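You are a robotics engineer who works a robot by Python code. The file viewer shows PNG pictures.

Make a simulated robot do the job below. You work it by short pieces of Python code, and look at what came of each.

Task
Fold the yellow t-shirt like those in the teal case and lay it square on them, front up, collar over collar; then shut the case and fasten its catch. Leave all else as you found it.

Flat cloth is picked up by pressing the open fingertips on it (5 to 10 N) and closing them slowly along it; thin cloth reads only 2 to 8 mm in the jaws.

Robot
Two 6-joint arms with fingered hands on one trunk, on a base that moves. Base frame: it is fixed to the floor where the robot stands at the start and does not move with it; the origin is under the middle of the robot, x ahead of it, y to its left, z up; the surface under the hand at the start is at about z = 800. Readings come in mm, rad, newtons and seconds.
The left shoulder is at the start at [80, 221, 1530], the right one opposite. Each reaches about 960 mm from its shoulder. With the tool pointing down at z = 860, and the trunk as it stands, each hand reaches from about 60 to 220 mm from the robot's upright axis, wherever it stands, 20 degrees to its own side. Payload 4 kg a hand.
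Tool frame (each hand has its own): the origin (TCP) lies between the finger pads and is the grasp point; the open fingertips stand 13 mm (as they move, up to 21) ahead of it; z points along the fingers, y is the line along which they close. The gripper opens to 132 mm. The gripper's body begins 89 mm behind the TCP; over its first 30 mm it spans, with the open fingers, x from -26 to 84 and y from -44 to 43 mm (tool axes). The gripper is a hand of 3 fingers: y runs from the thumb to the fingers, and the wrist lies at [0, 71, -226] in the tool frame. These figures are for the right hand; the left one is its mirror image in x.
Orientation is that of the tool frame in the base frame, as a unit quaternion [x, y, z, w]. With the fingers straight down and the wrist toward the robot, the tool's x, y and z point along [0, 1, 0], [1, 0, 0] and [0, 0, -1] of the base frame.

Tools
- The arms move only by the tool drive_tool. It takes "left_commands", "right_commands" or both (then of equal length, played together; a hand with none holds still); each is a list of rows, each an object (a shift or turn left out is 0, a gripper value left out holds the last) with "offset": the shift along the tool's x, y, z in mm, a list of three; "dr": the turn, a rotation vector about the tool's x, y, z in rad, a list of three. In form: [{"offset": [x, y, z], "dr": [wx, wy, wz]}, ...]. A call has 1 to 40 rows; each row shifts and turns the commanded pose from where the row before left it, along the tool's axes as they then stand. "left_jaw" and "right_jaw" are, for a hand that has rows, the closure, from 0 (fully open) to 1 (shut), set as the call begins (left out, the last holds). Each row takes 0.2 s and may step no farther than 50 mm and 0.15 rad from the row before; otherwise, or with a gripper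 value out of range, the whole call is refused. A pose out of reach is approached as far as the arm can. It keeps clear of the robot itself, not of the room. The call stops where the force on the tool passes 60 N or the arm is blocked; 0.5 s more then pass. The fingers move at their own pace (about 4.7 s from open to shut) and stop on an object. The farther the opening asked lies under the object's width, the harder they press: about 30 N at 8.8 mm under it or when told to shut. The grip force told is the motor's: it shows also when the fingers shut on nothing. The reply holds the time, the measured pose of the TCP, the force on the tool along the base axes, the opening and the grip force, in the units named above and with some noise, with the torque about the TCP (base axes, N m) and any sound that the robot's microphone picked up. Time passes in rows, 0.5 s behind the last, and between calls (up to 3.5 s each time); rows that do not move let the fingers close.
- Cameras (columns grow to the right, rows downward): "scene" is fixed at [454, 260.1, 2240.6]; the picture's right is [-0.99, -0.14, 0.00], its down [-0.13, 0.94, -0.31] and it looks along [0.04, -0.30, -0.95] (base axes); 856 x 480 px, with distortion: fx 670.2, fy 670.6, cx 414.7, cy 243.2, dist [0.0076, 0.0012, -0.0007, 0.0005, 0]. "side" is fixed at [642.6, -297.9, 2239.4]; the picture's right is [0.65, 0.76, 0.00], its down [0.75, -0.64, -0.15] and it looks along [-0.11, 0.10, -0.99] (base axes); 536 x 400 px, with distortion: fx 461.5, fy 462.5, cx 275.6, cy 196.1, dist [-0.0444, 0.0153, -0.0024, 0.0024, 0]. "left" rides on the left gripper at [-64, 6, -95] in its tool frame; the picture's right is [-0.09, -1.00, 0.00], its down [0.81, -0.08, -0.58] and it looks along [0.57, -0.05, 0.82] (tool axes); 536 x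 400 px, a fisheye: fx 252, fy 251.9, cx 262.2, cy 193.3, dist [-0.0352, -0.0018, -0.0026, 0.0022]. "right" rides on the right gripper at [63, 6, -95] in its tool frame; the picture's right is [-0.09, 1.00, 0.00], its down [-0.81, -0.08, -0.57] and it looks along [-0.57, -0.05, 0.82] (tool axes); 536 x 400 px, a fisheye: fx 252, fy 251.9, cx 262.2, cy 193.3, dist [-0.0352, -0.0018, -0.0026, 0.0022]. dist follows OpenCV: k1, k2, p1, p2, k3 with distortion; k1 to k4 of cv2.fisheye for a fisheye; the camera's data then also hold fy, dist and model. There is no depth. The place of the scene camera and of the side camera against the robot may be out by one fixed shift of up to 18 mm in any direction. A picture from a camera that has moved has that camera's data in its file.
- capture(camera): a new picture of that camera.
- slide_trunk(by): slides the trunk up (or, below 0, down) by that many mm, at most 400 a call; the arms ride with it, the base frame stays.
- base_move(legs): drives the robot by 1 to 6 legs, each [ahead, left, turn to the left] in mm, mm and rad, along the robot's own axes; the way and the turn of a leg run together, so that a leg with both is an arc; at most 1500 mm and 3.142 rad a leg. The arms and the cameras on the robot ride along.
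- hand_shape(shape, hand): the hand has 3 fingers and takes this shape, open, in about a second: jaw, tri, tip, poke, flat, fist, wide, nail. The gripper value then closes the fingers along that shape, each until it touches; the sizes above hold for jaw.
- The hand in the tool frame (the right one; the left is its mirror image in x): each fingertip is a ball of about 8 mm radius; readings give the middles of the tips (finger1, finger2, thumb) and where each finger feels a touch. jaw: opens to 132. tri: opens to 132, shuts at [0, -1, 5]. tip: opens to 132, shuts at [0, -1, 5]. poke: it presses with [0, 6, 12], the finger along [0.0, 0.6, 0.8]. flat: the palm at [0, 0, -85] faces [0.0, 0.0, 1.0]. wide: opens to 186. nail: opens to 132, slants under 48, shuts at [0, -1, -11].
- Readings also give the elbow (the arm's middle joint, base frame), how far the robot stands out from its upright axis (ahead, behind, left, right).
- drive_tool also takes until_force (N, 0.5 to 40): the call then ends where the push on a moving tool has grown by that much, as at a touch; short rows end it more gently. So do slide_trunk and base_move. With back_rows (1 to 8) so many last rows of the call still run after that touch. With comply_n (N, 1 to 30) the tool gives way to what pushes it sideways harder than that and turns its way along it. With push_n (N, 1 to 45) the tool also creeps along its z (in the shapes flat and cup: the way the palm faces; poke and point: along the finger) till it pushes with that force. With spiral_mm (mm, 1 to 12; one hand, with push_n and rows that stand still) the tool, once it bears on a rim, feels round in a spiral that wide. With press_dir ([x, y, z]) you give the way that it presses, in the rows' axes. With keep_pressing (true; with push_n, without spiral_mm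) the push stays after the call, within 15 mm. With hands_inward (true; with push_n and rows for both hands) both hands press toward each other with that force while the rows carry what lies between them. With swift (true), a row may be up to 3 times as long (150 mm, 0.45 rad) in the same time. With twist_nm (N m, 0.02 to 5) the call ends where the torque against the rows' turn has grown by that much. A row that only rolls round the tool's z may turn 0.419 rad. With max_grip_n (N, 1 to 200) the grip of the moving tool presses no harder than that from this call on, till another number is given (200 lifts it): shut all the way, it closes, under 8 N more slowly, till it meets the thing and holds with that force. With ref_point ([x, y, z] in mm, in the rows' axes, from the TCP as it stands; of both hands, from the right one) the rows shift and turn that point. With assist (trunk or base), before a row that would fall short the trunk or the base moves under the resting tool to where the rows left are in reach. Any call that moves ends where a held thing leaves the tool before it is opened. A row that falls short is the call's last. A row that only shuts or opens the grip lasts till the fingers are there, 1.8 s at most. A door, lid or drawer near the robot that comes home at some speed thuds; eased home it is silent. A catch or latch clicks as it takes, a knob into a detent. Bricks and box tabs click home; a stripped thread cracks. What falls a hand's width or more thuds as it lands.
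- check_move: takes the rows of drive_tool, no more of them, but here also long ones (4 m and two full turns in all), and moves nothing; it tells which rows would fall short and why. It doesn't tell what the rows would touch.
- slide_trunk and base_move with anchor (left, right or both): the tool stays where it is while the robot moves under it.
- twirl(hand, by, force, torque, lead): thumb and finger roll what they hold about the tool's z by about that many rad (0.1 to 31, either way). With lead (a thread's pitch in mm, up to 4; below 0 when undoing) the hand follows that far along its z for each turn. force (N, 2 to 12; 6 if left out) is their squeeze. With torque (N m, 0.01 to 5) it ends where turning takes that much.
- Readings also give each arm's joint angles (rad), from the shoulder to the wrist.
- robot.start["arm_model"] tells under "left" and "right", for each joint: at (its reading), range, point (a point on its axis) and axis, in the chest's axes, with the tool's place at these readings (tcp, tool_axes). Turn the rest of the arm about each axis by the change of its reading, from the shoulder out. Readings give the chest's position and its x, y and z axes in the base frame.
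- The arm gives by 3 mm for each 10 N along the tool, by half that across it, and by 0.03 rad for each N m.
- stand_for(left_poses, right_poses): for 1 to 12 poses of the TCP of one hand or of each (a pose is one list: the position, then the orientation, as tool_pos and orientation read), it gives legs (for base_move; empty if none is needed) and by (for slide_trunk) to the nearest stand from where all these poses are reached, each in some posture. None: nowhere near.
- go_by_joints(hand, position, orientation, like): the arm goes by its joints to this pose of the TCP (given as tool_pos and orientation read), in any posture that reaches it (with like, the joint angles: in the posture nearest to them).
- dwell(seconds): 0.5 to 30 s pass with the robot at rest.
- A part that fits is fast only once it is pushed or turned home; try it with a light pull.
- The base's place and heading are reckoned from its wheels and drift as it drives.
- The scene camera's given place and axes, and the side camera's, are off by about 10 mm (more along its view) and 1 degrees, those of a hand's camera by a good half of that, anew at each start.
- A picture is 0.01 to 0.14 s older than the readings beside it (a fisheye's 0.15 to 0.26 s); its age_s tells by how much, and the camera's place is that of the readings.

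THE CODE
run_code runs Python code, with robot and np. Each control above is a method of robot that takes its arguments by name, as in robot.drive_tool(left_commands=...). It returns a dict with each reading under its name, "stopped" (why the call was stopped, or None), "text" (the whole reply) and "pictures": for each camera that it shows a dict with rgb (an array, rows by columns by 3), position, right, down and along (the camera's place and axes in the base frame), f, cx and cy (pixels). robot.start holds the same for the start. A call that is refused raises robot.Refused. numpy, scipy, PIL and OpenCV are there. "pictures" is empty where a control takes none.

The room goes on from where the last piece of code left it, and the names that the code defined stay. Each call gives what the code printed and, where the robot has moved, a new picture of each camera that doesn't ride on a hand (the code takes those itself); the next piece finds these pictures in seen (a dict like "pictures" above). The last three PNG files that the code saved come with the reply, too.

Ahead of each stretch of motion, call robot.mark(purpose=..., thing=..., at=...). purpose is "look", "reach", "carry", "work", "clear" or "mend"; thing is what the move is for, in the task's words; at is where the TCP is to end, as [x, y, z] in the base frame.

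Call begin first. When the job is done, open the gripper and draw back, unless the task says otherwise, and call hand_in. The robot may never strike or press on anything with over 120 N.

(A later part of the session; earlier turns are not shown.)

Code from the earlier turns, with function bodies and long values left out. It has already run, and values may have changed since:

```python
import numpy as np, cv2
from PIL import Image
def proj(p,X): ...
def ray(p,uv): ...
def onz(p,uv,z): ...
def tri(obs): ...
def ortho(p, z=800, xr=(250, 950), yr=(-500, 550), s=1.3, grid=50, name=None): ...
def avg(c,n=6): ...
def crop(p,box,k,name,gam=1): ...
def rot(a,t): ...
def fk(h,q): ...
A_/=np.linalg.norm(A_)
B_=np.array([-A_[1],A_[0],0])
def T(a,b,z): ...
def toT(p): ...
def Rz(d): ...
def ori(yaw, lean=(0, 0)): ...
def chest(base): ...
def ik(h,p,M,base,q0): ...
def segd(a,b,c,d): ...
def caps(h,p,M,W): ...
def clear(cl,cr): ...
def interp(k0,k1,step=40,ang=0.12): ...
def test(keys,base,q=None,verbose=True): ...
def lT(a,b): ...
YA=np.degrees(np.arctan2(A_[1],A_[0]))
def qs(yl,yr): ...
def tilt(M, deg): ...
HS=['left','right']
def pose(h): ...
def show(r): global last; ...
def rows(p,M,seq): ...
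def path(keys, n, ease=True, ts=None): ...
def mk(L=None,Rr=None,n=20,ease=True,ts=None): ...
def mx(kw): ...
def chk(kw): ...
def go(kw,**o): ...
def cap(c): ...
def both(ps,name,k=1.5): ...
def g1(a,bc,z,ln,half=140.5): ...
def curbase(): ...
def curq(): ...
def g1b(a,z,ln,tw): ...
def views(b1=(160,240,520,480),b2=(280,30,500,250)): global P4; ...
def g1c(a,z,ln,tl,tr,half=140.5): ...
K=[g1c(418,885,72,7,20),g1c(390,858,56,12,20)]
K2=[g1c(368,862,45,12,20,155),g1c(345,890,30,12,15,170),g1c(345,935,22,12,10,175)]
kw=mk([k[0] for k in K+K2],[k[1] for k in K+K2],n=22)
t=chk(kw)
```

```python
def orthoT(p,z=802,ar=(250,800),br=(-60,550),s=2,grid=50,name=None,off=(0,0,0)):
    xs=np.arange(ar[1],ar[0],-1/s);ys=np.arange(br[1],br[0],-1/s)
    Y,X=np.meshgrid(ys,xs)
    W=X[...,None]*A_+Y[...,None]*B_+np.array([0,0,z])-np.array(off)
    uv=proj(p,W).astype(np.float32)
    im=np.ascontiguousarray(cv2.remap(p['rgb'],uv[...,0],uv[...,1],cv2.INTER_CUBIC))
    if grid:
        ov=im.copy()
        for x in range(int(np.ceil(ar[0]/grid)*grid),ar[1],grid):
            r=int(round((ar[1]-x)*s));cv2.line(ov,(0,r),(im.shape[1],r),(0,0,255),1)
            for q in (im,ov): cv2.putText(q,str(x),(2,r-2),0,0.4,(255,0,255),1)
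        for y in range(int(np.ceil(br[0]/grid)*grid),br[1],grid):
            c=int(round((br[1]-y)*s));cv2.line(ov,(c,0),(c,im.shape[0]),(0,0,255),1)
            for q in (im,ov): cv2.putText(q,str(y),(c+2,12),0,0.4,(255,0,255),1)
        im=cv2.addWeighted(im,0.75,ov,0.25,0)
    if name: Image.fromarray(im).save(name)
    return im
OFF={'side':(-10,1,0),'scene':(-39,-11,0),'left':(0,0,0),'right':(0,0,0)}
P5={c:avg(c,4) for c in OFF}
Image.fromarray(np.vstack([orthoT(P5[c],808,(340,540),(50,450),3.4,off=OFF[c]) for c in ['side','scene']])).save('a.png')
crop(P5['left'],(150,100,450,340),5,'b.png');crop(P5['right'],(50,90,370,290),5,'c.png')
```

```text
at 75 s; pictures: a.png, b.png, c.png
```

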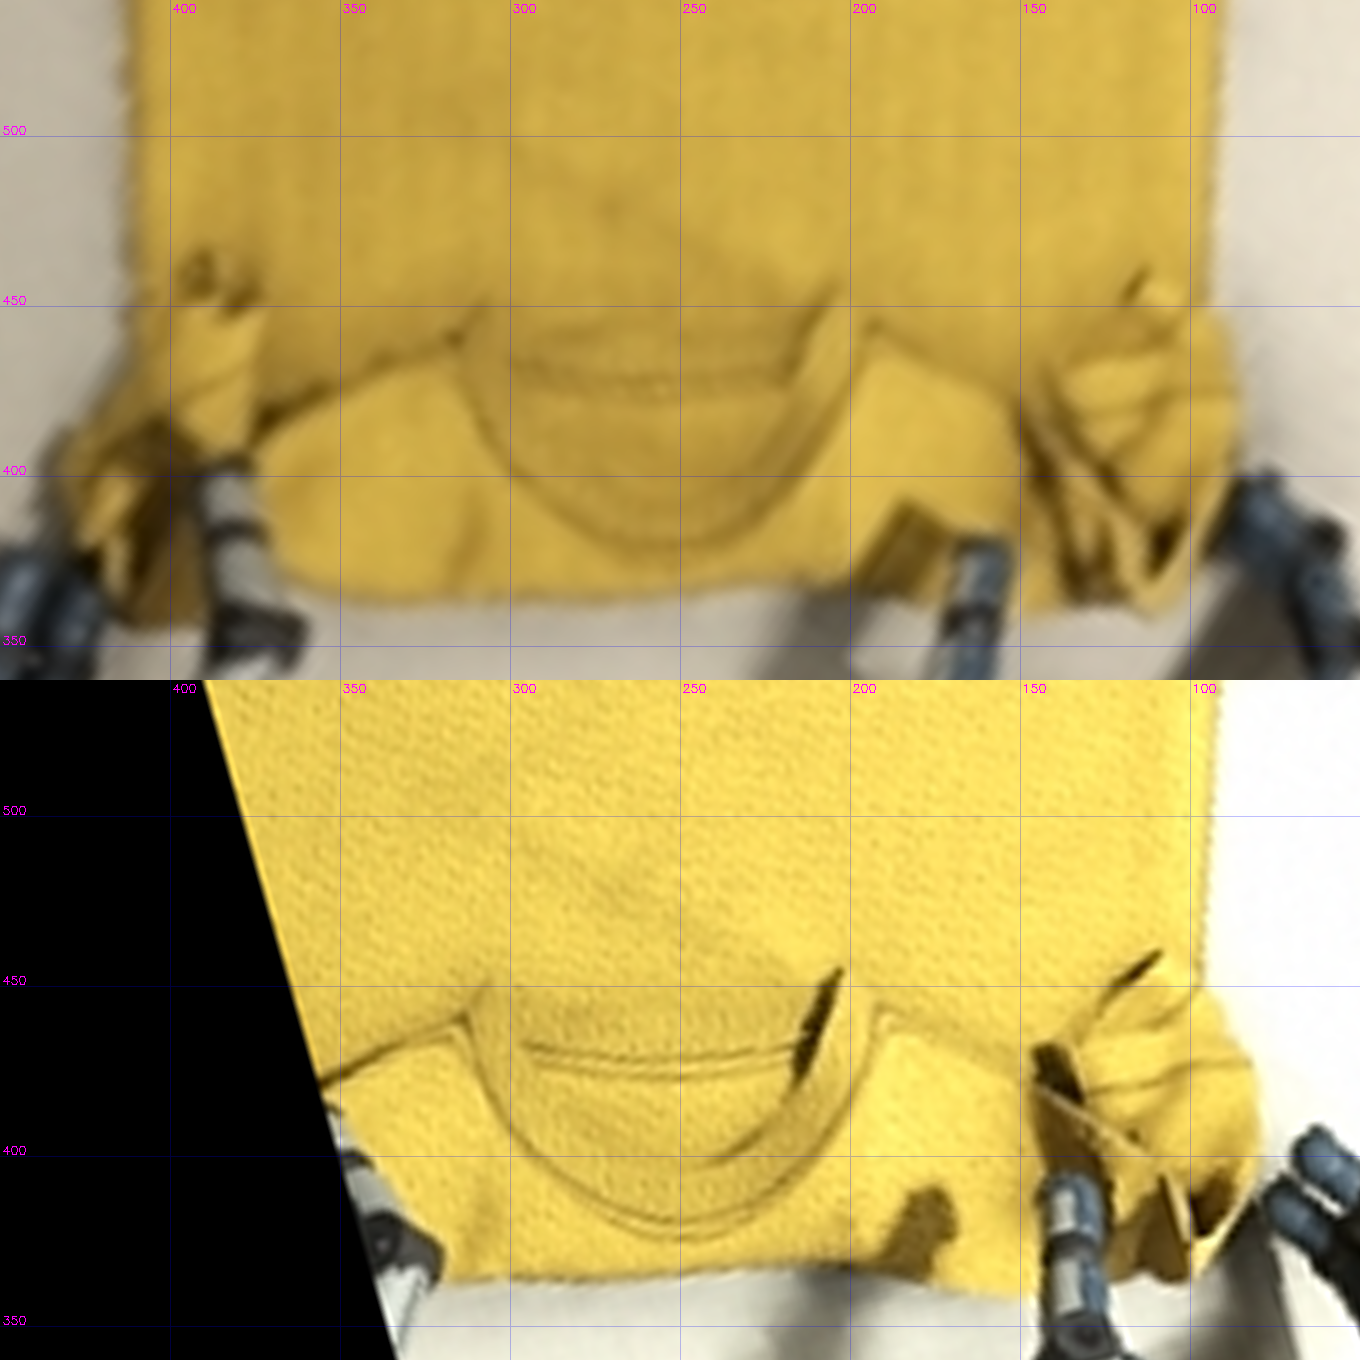

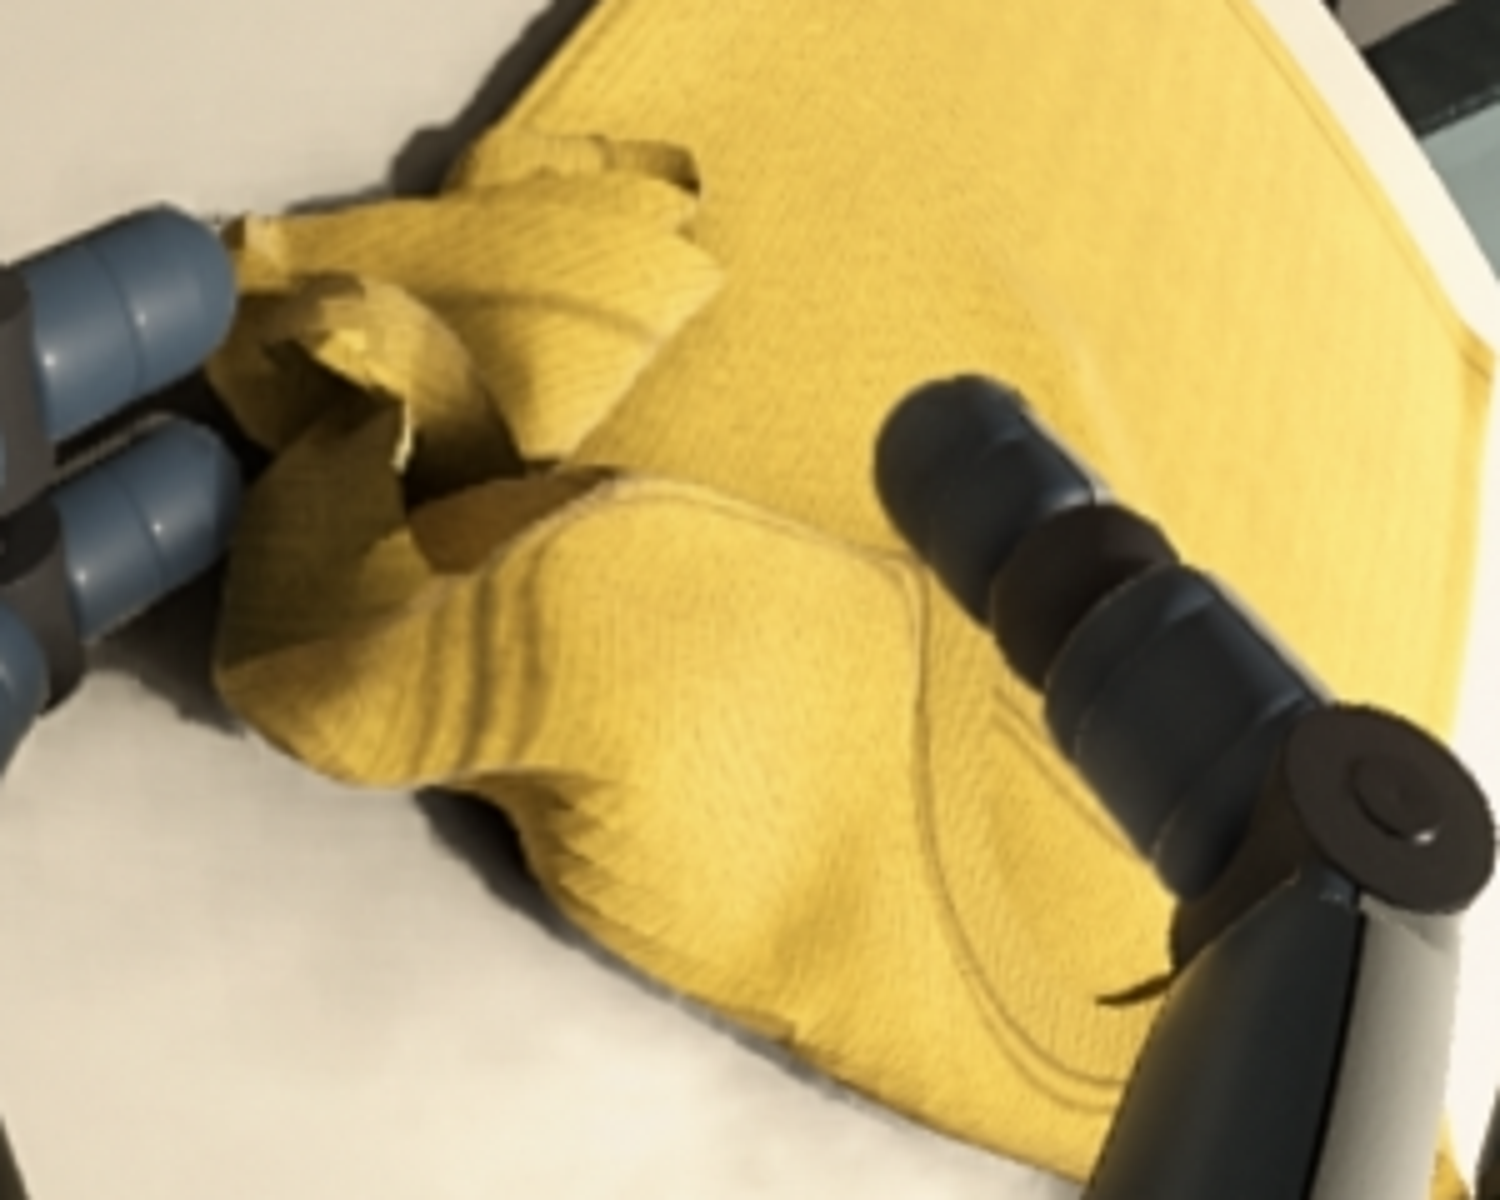

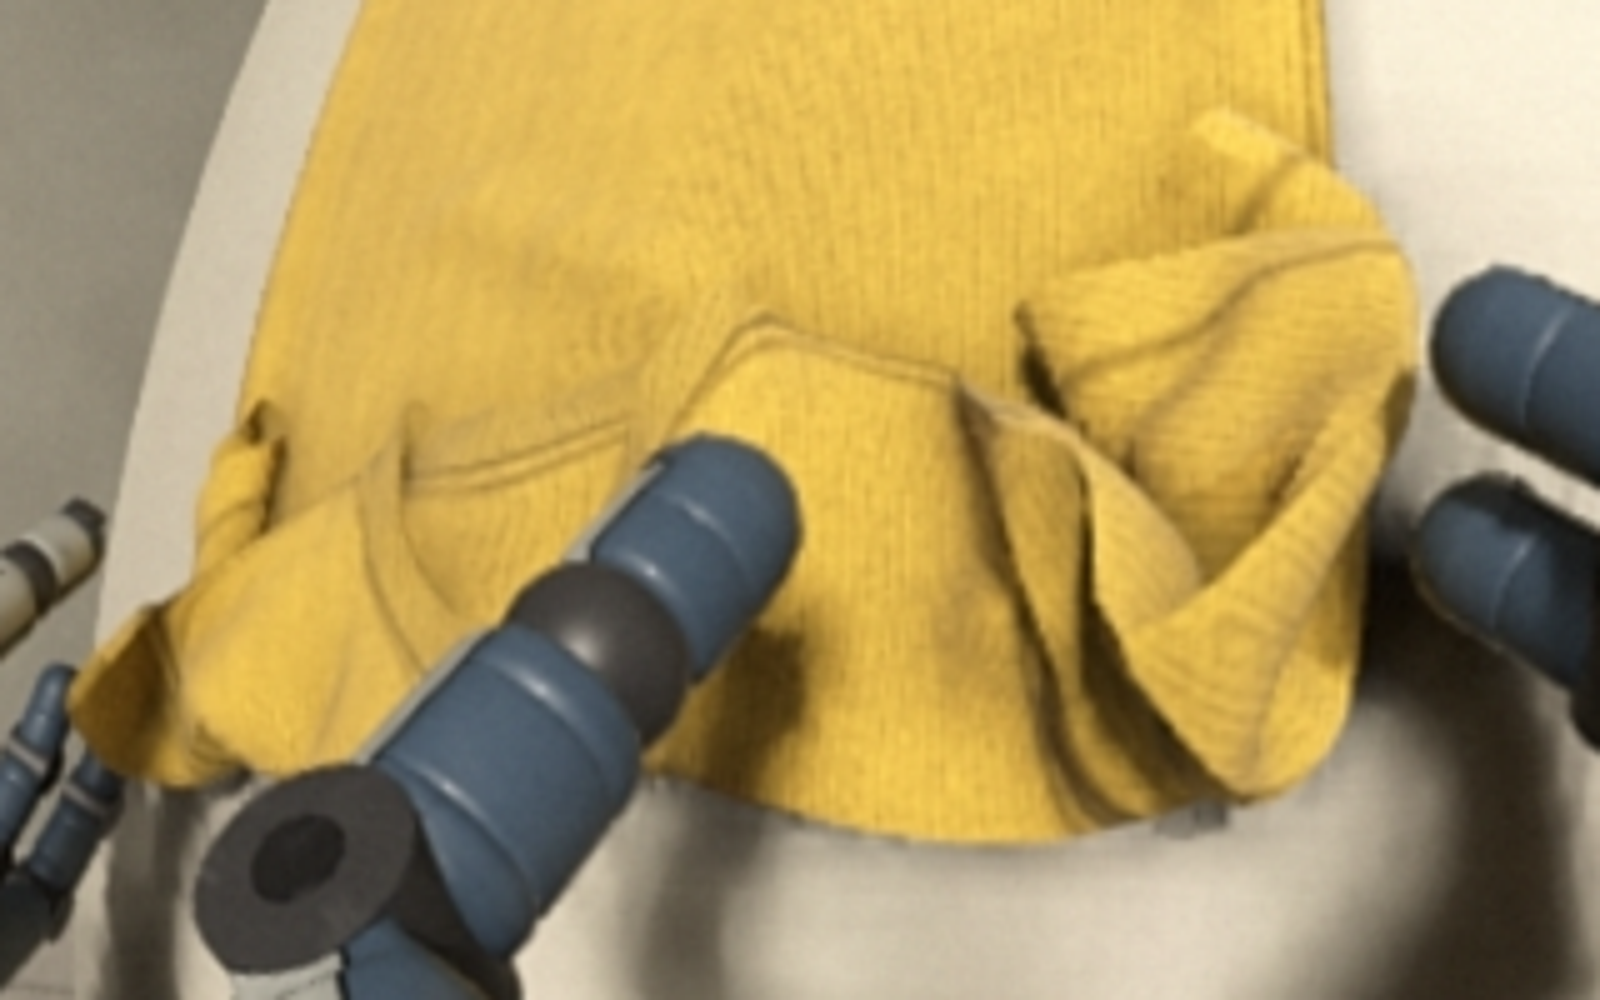

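```python
robot.mark(purpose='mend',thing='yellow t-shirt',at=list(T(432,255,818)))
pl,Ml=pose('left');pr,Mr=pose('right')
L=[(pl+[0,0,45],Rz(8)@ori(105,lT(42,0))),(T(425,290,890),ori(YA+93,lT(10,0))),(T(432,255,850),ori(YA+90))]
Rr=[(pr+[0,0,45],Rz(15)@ori(-120,lT(42,0))),(T(570,205,890),ori(YA-93,lT(10,0))),(T(630,245,830),ori(YA-90))]
test([[pose('left'),pose('right')]]+[list(k) for k in zip(L,Rr)]+[[(T(250,255,817),ori(YA+90)),Rr[-1]]],curbase(),curq())
kw=mk(L,Rr,n=16,ts=[0,1,3,4]);t=chk(kw)
if 'every row' in t:
    go(kw,left_jaw=0.295)
    P4={c:cap(c) for c in HS};both(P4,'a.png')
    orthoT(P4['left'],806,(340,540),(130,380),4,name='b.png')
```

```text
err 0 margin 0.44 clear 204 L [-0.12 -0.66  1.95  1.79 -0.42  0.43] R [ 0.04 -0.71  1.97  1.59 -0.85  0.47]
err 0 margin 0.30 clear 200 L [ 0.02 -0.63  2.23  0.96 -0.83  1.3 ] R [-0.12 -0.71  2.26  0.99 -0.8   1.24]
err 0 margin 0.33 clear 57 L [-0.27 -0.12  2.04  0.66 -1.6   1.82] R [-0.25  0.18  1.7   0.56 -1.42  2.  ]
err 0 margin 0.38 clear 52 L [-0.34  0.01  1.81  0.68 -1.63  1.88] R [-0.25  0.49  1.09  0.66 -1.33  1.88]
err 0 margin 0.41 clear 111 L [-0.52 -0.47  2.12  0.65 -1.39  1.92] R [-0.25  0.49  1.09  0.66 -1.33  1.88]
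[(np.float64(25.6), np.float64(0.137)), (np.float64(51.0), np.float64(0.106))] every row is in reach
left fingertips at the last pose, as now bent (base frame): [[481.0, 227.0, 845.0], [457.0, 231.0, 845.0], [459.0, 153.0, 846.0]]
right fingertips at the last pose, as now bent (base frame): [[665.0, 115.0, 824.0], [641.0, 118.0, 824.0], [664.0, 193.0, 826.0]]
Traceback (most recent call last):
  File "code29", line 9, in <module>
    go(kw,left_jaw=0.295)
    ~~^^^^^^^^^^^^^^^^^^^
  File "code11", line 41, in go
    r=robot.drive_tool(**kw,**o);show(r);return r
Refused: row 9 steps farther than a row can; nothing moved
at 75 s; pictures: scene, side
```

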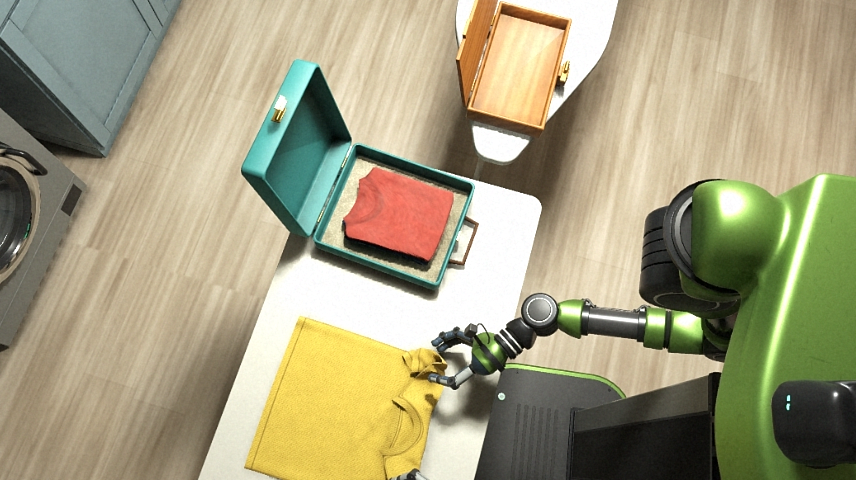

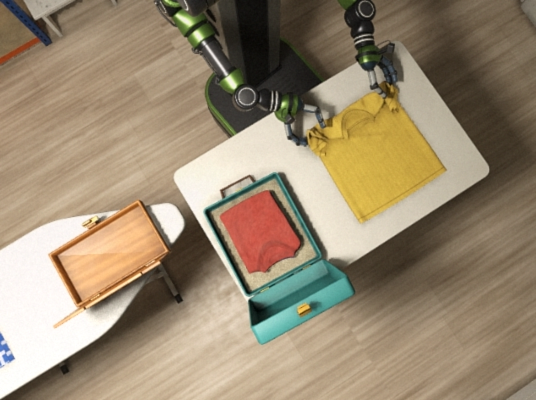

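```python
_mk=mk
def mk(L=None,Rr=None,n=10,ease=True,ts=None,vmax=45):
    while True:
        kw=_mk(L,Rr,n,ease,ts)
        if all(a<vmax and b<0.145 for a,b in mx(kw)): return kw
        n+=1
kw=mk(L,Rr,n=16,ts=[0,1,3,4])
go(kw,left_jaw=0.295)
P4={c:cap(c) for c in HS};both(P4,'a.png')
orthoT(P4['left'],806,(340,540),(130,380),4,name='b.png');
```

```text
t 79.7 stopped: None base [31.9, 169.8, -0.002] chest z 1407.8
  left [464.6, 191.7, 849.6] T [432.9 255.3 849.6] F [0.0, 0.5, 0.2] open 93.6 grip 0.1 q [-0.34  0.01  1.79  0.68 -1.62  1.88]
  right [659.9, 154.5, 829.3] T [631.5 246.  829.3] F [-0.2, 0.4, 0.7] open 60.1 grip 0.0 q [-0.25  0.5   1.06  0.66 -1.32  1.87]
   ["left joints allow a turn about the tool's z of: [0.524, -1.047]", "right joints allow a turn about the tool's z of: [0.873, -1.047]"]
at 80 s; pictures: scene, side, a.png, b.png
```

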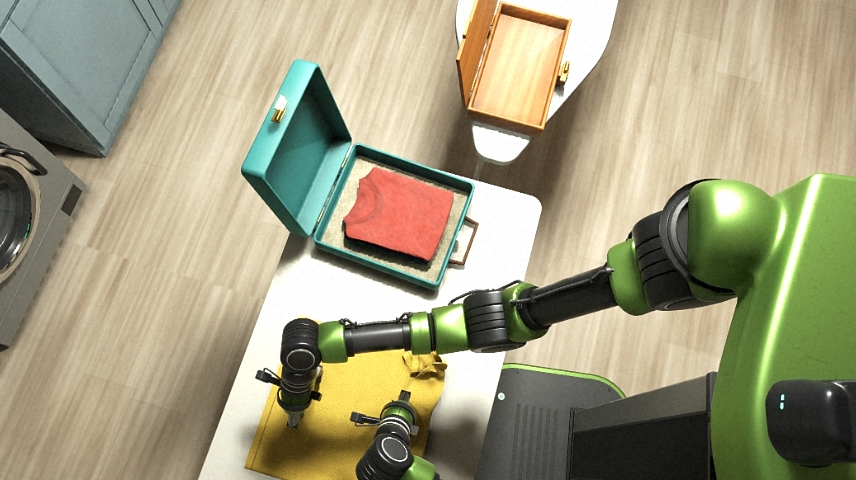

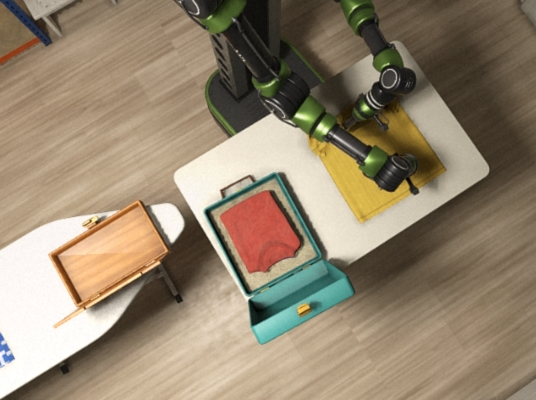

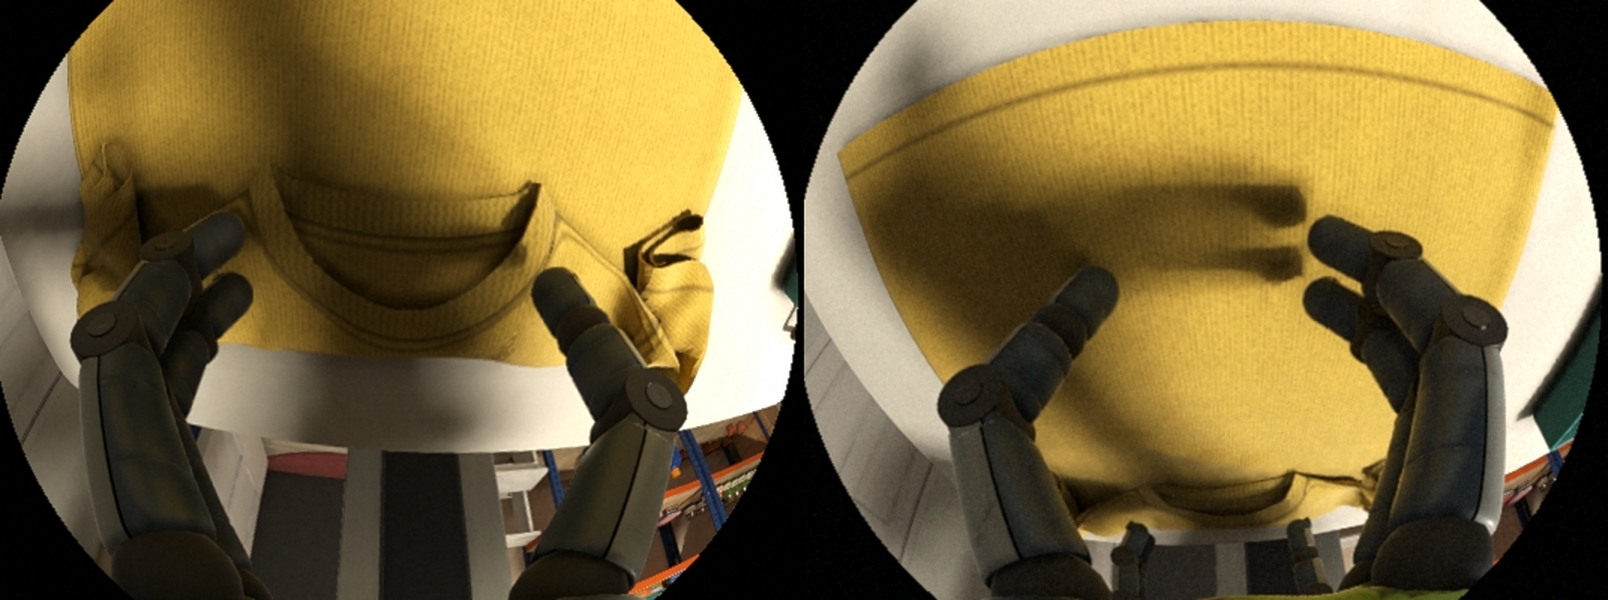

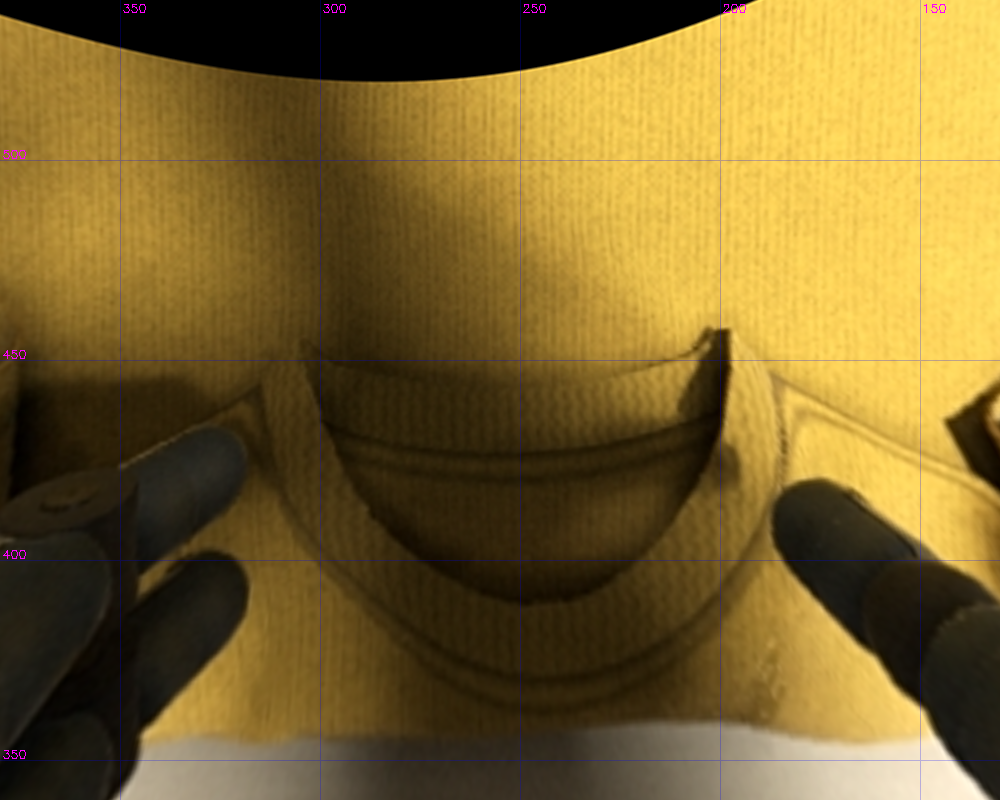

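```python
go(mk([(T(433,252,823),ori(YA+90))],[(T(631,246,818.5),ori(YA-90))],n=4))
go({'right_commands':[{'offset':[0,0,0]}]*4},push_n=8,keep_pressing=True)
go({'left_commands':[{'offset':[0,0,0]}]*4},push_n=3)
robot.mark(purpose='mend',thing='yellow t-shirt',at=list(T(330,252,817)))
p,M=pose('left')
go(mk([(p-100*A_,M)],None,n=12,ease=False),push_n=3)
views((200,240,560,480),(260,20,480,240))
```

```text
t 81.9 stopped: None base [31.9, 169.8, -0.002] chest z 1407.8
  left [463.3, 187.8, 823.7] T [432.2 251.2 823.7] F [-0.2, 0.4, 0.3] open 93.6 grip 0.1 q [-0.35  0.    1.73  0.68 -1.56  1.83]
  right [658.1, 154.2, 818.8] T [629.8 245.5 818.8] F [-0.1, 0.2, 0.4] open 60.1 grip 0.2 q [-0.25  0.5   1.04  0.67 -1.3   1.84]
   ["left joints allow a turn about the tool's z of: [0.698, -1.047]", "right joints allow a turn about the tool's z of: [0.873, -1.047]"]
t 82.9 stopped: None base [31.9, 169.8, -0.002] chest z 1408.0
  left [462.6, 187.7, 823.9] T [431.5 251.1 823.9] F [-0.3, 0.5, 0.2] open 93.6 grip 0.0 q [-0.35  0.01  1.72  0.68 -1.56  1.83]
  right [658.4, 154.3, 815.3] T [630.1 245.6 815.3] F [-2.4, -0.6, 9.5] open 60.1 grip 0.1 q [-0.25  0.5   1.01  0.67 -1.28  1.83]
   ['left_mean force: [-0.13, 0.46, 0.36]', 'right_mean force: [-0.86, -0.07, 4.65]', 'right_still pressing with: 8', "right joints allow a turn about the tool's z of: [0.873, -0.873]"]
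t 84.4 stopped: None base [31.9, 169.8, -0.002] chest z 1407.8
  left [463.2, 187.8, 819.8] T [432.1 251.2 819.8] F [-0.1, 0.5, 1.0] open 93.6 grip 0.0 q [-0.35  0.01  1.71  0.68 -1.55  1.82]
  right [658.9, 154.5, 816.0] T [630.5 245.9 816. ] F [-2.1, -0.5, 8.1] open 58.8 grip 0.1 q [-0.25  0.51  1.01  0.67 -1.28  1.84]
   ['left_mean force: [-0.05, 0.51, 0.5]', 'right_mean force: [-2.22, -0.46, 8.5]', 'right_still pressing with: 8', "left joints allow a turn about the tool's z of: [0.698, -1.047]"]
t 87.4 stopped: None base [31.9, 169.8, -0.002] chest z 1407.8
  left [365.9, 202.1, 817.7] T [333.7 251.7 817.7] F [2.3, -0.6, 3.7] open 93.5 grip 0.1 q [-0.43 -0.25  1.96  0.66 -1.49  1.87]
  right [658.8, 154.8, 815.5] T [630.4 246.1 815.5] F [-0.9, 0.4, 8.4] open 59.7 grip 0.1 q [-0.25  0.51  1.01  0.67 -1.28  1.83]
   ['right_still pressing with: 8', "left joints allow a turn about the tool's z of: [0.698, -0.873]"]
at 87 s; pictures: scene, side, a.png, b.png, c.png
```

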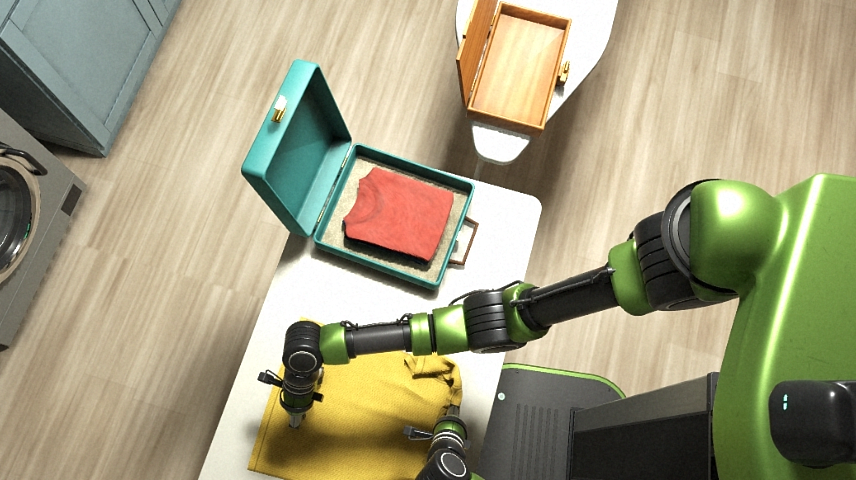

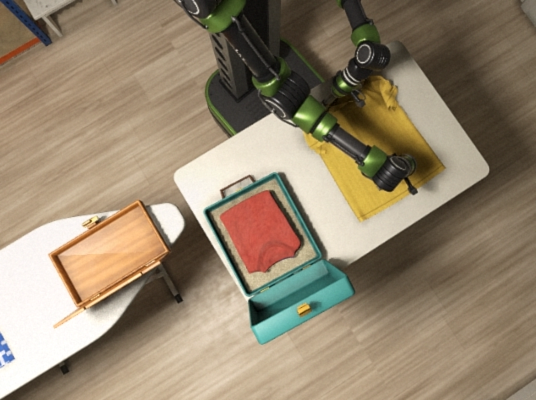

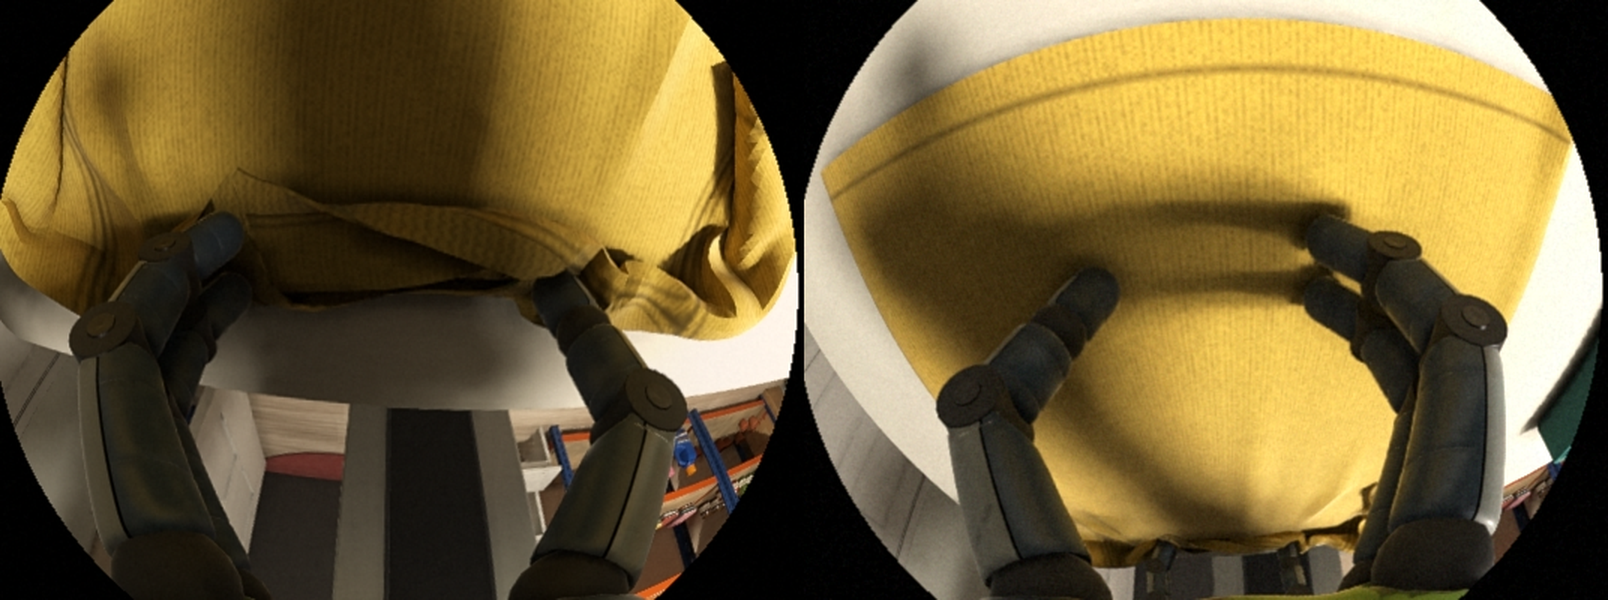

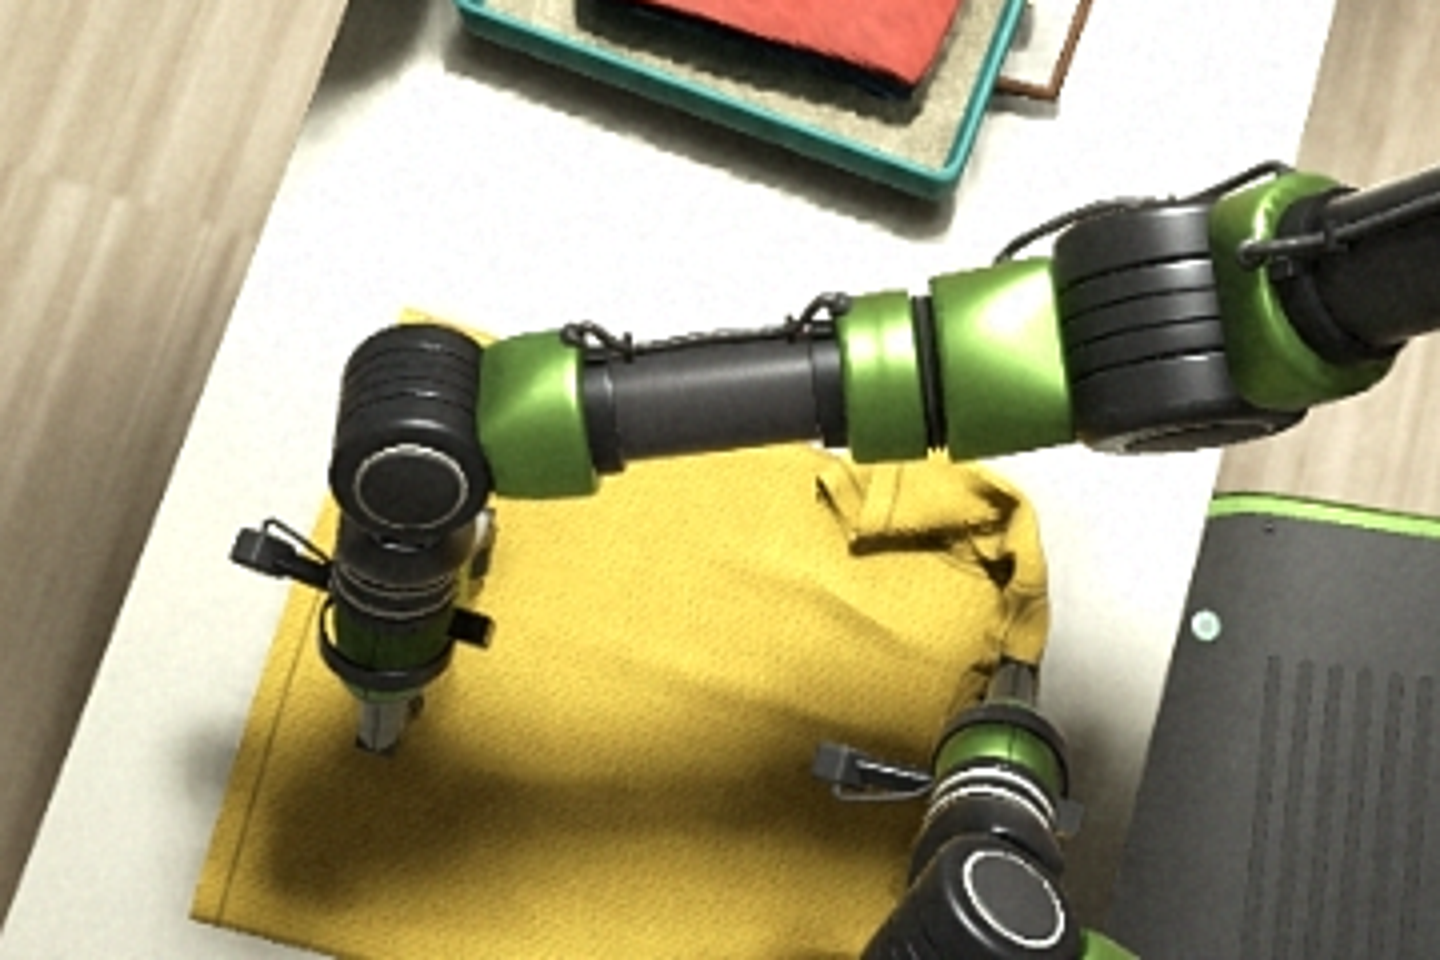

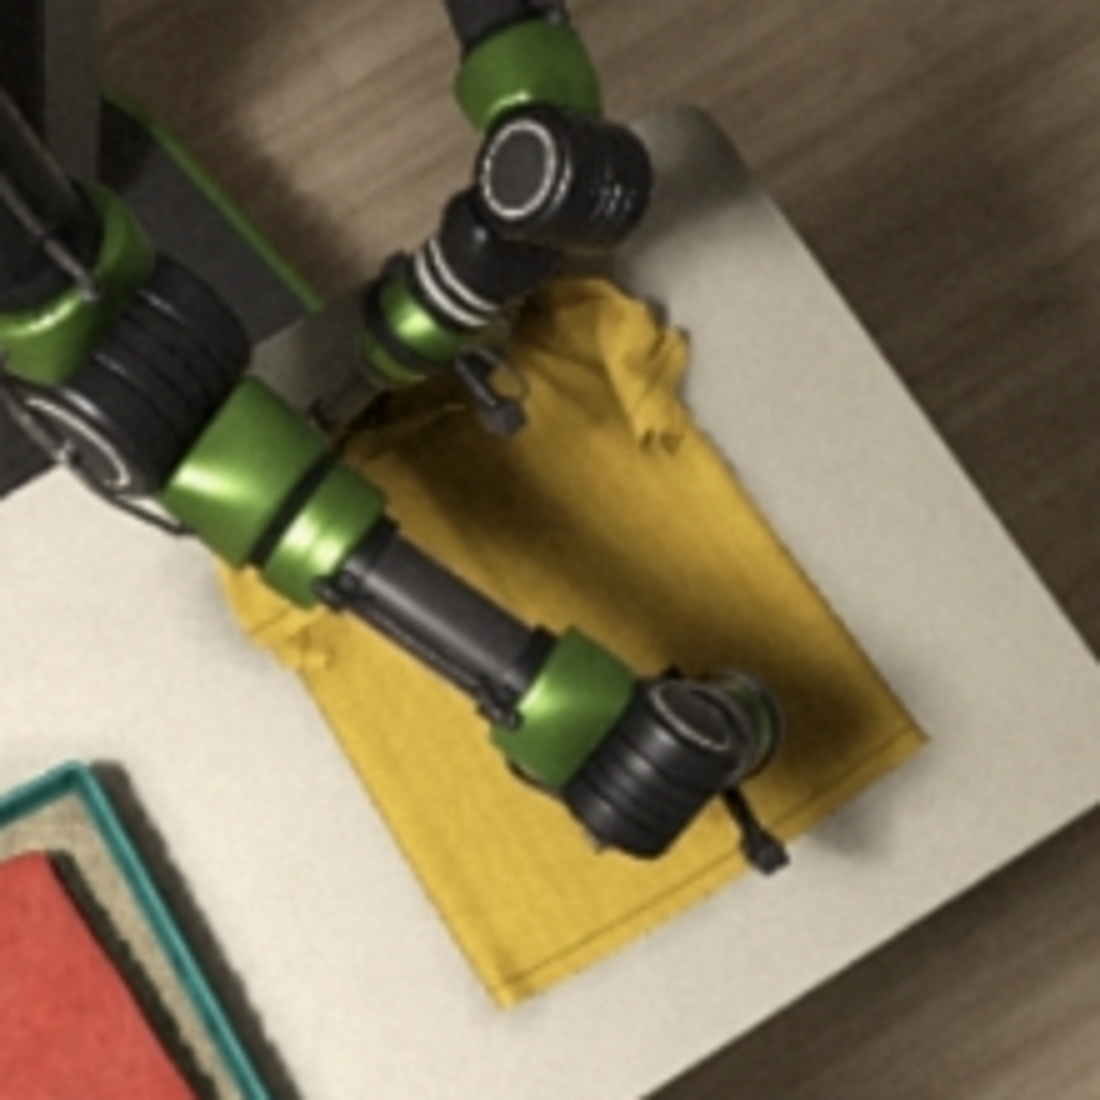

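```python
p,M=pose('left')
go(mk([(p-66*A_,M)],None,n=9,ease=False),push_n=2.5)
Pa=cap('left')
p,M=pose('left')
go(mk([(p-10*A_+[0,0,20],M),(p-5*A_+[0,0,70],M)],None,n=5))
views((200,240,560,480),(260,20,480,240))
both({'left':Pa,'right':P4['left']},'a.png')
```

```text
t 89.9 stopped: None base [31.9, 169.8, -0.002] chest z 1407.8
  left [299.6, 211.7, 815.2] T [266.8 251.8 815.2] F [0.1, 0.3, 0.3] open 93.5 grip 0.1 q [-0.51 -0.42  2.08  0.65 -1.4   1.91]
  right [658.8, 154.9, 815.5] T [630.4 246.2 815.5] F [-0.5, 0.1, 7.9] open 59.8 grip 0.0 q [-0.25  0.51  1.01  0.67 -1.28  1.83]
   ['right_still pressing with: 8', "left joints allow a turn about the tool's z of: [0.873, -0.873]"]
t 92.3 stopped: None base [31.9, 169.8, -0.002] chest z 1407.8
  left [295.7, 212.3, 884.6] T [262.8 251.9 884.6] F [0.3, 0.4, -0.4] open 93.5 grip 0.0 q [-0.51 -0.42  2.28  0.64 -1.56  2.04]
  right [658.8, 154.9, 815.8] T [630.4 246.2 815.8] F [-0.8, -0.1, 8.7] open 59.1 grip 0.0 q [-0.25  0.51  1.01  0.67 -1.28  1.83]
   ['right_still pressing with: 8', "left joints allow a turn about the tool's z of: [0.524, -0.698]"]
at 92 s; pictures: scene, side, b.png, c.png, a.png
```

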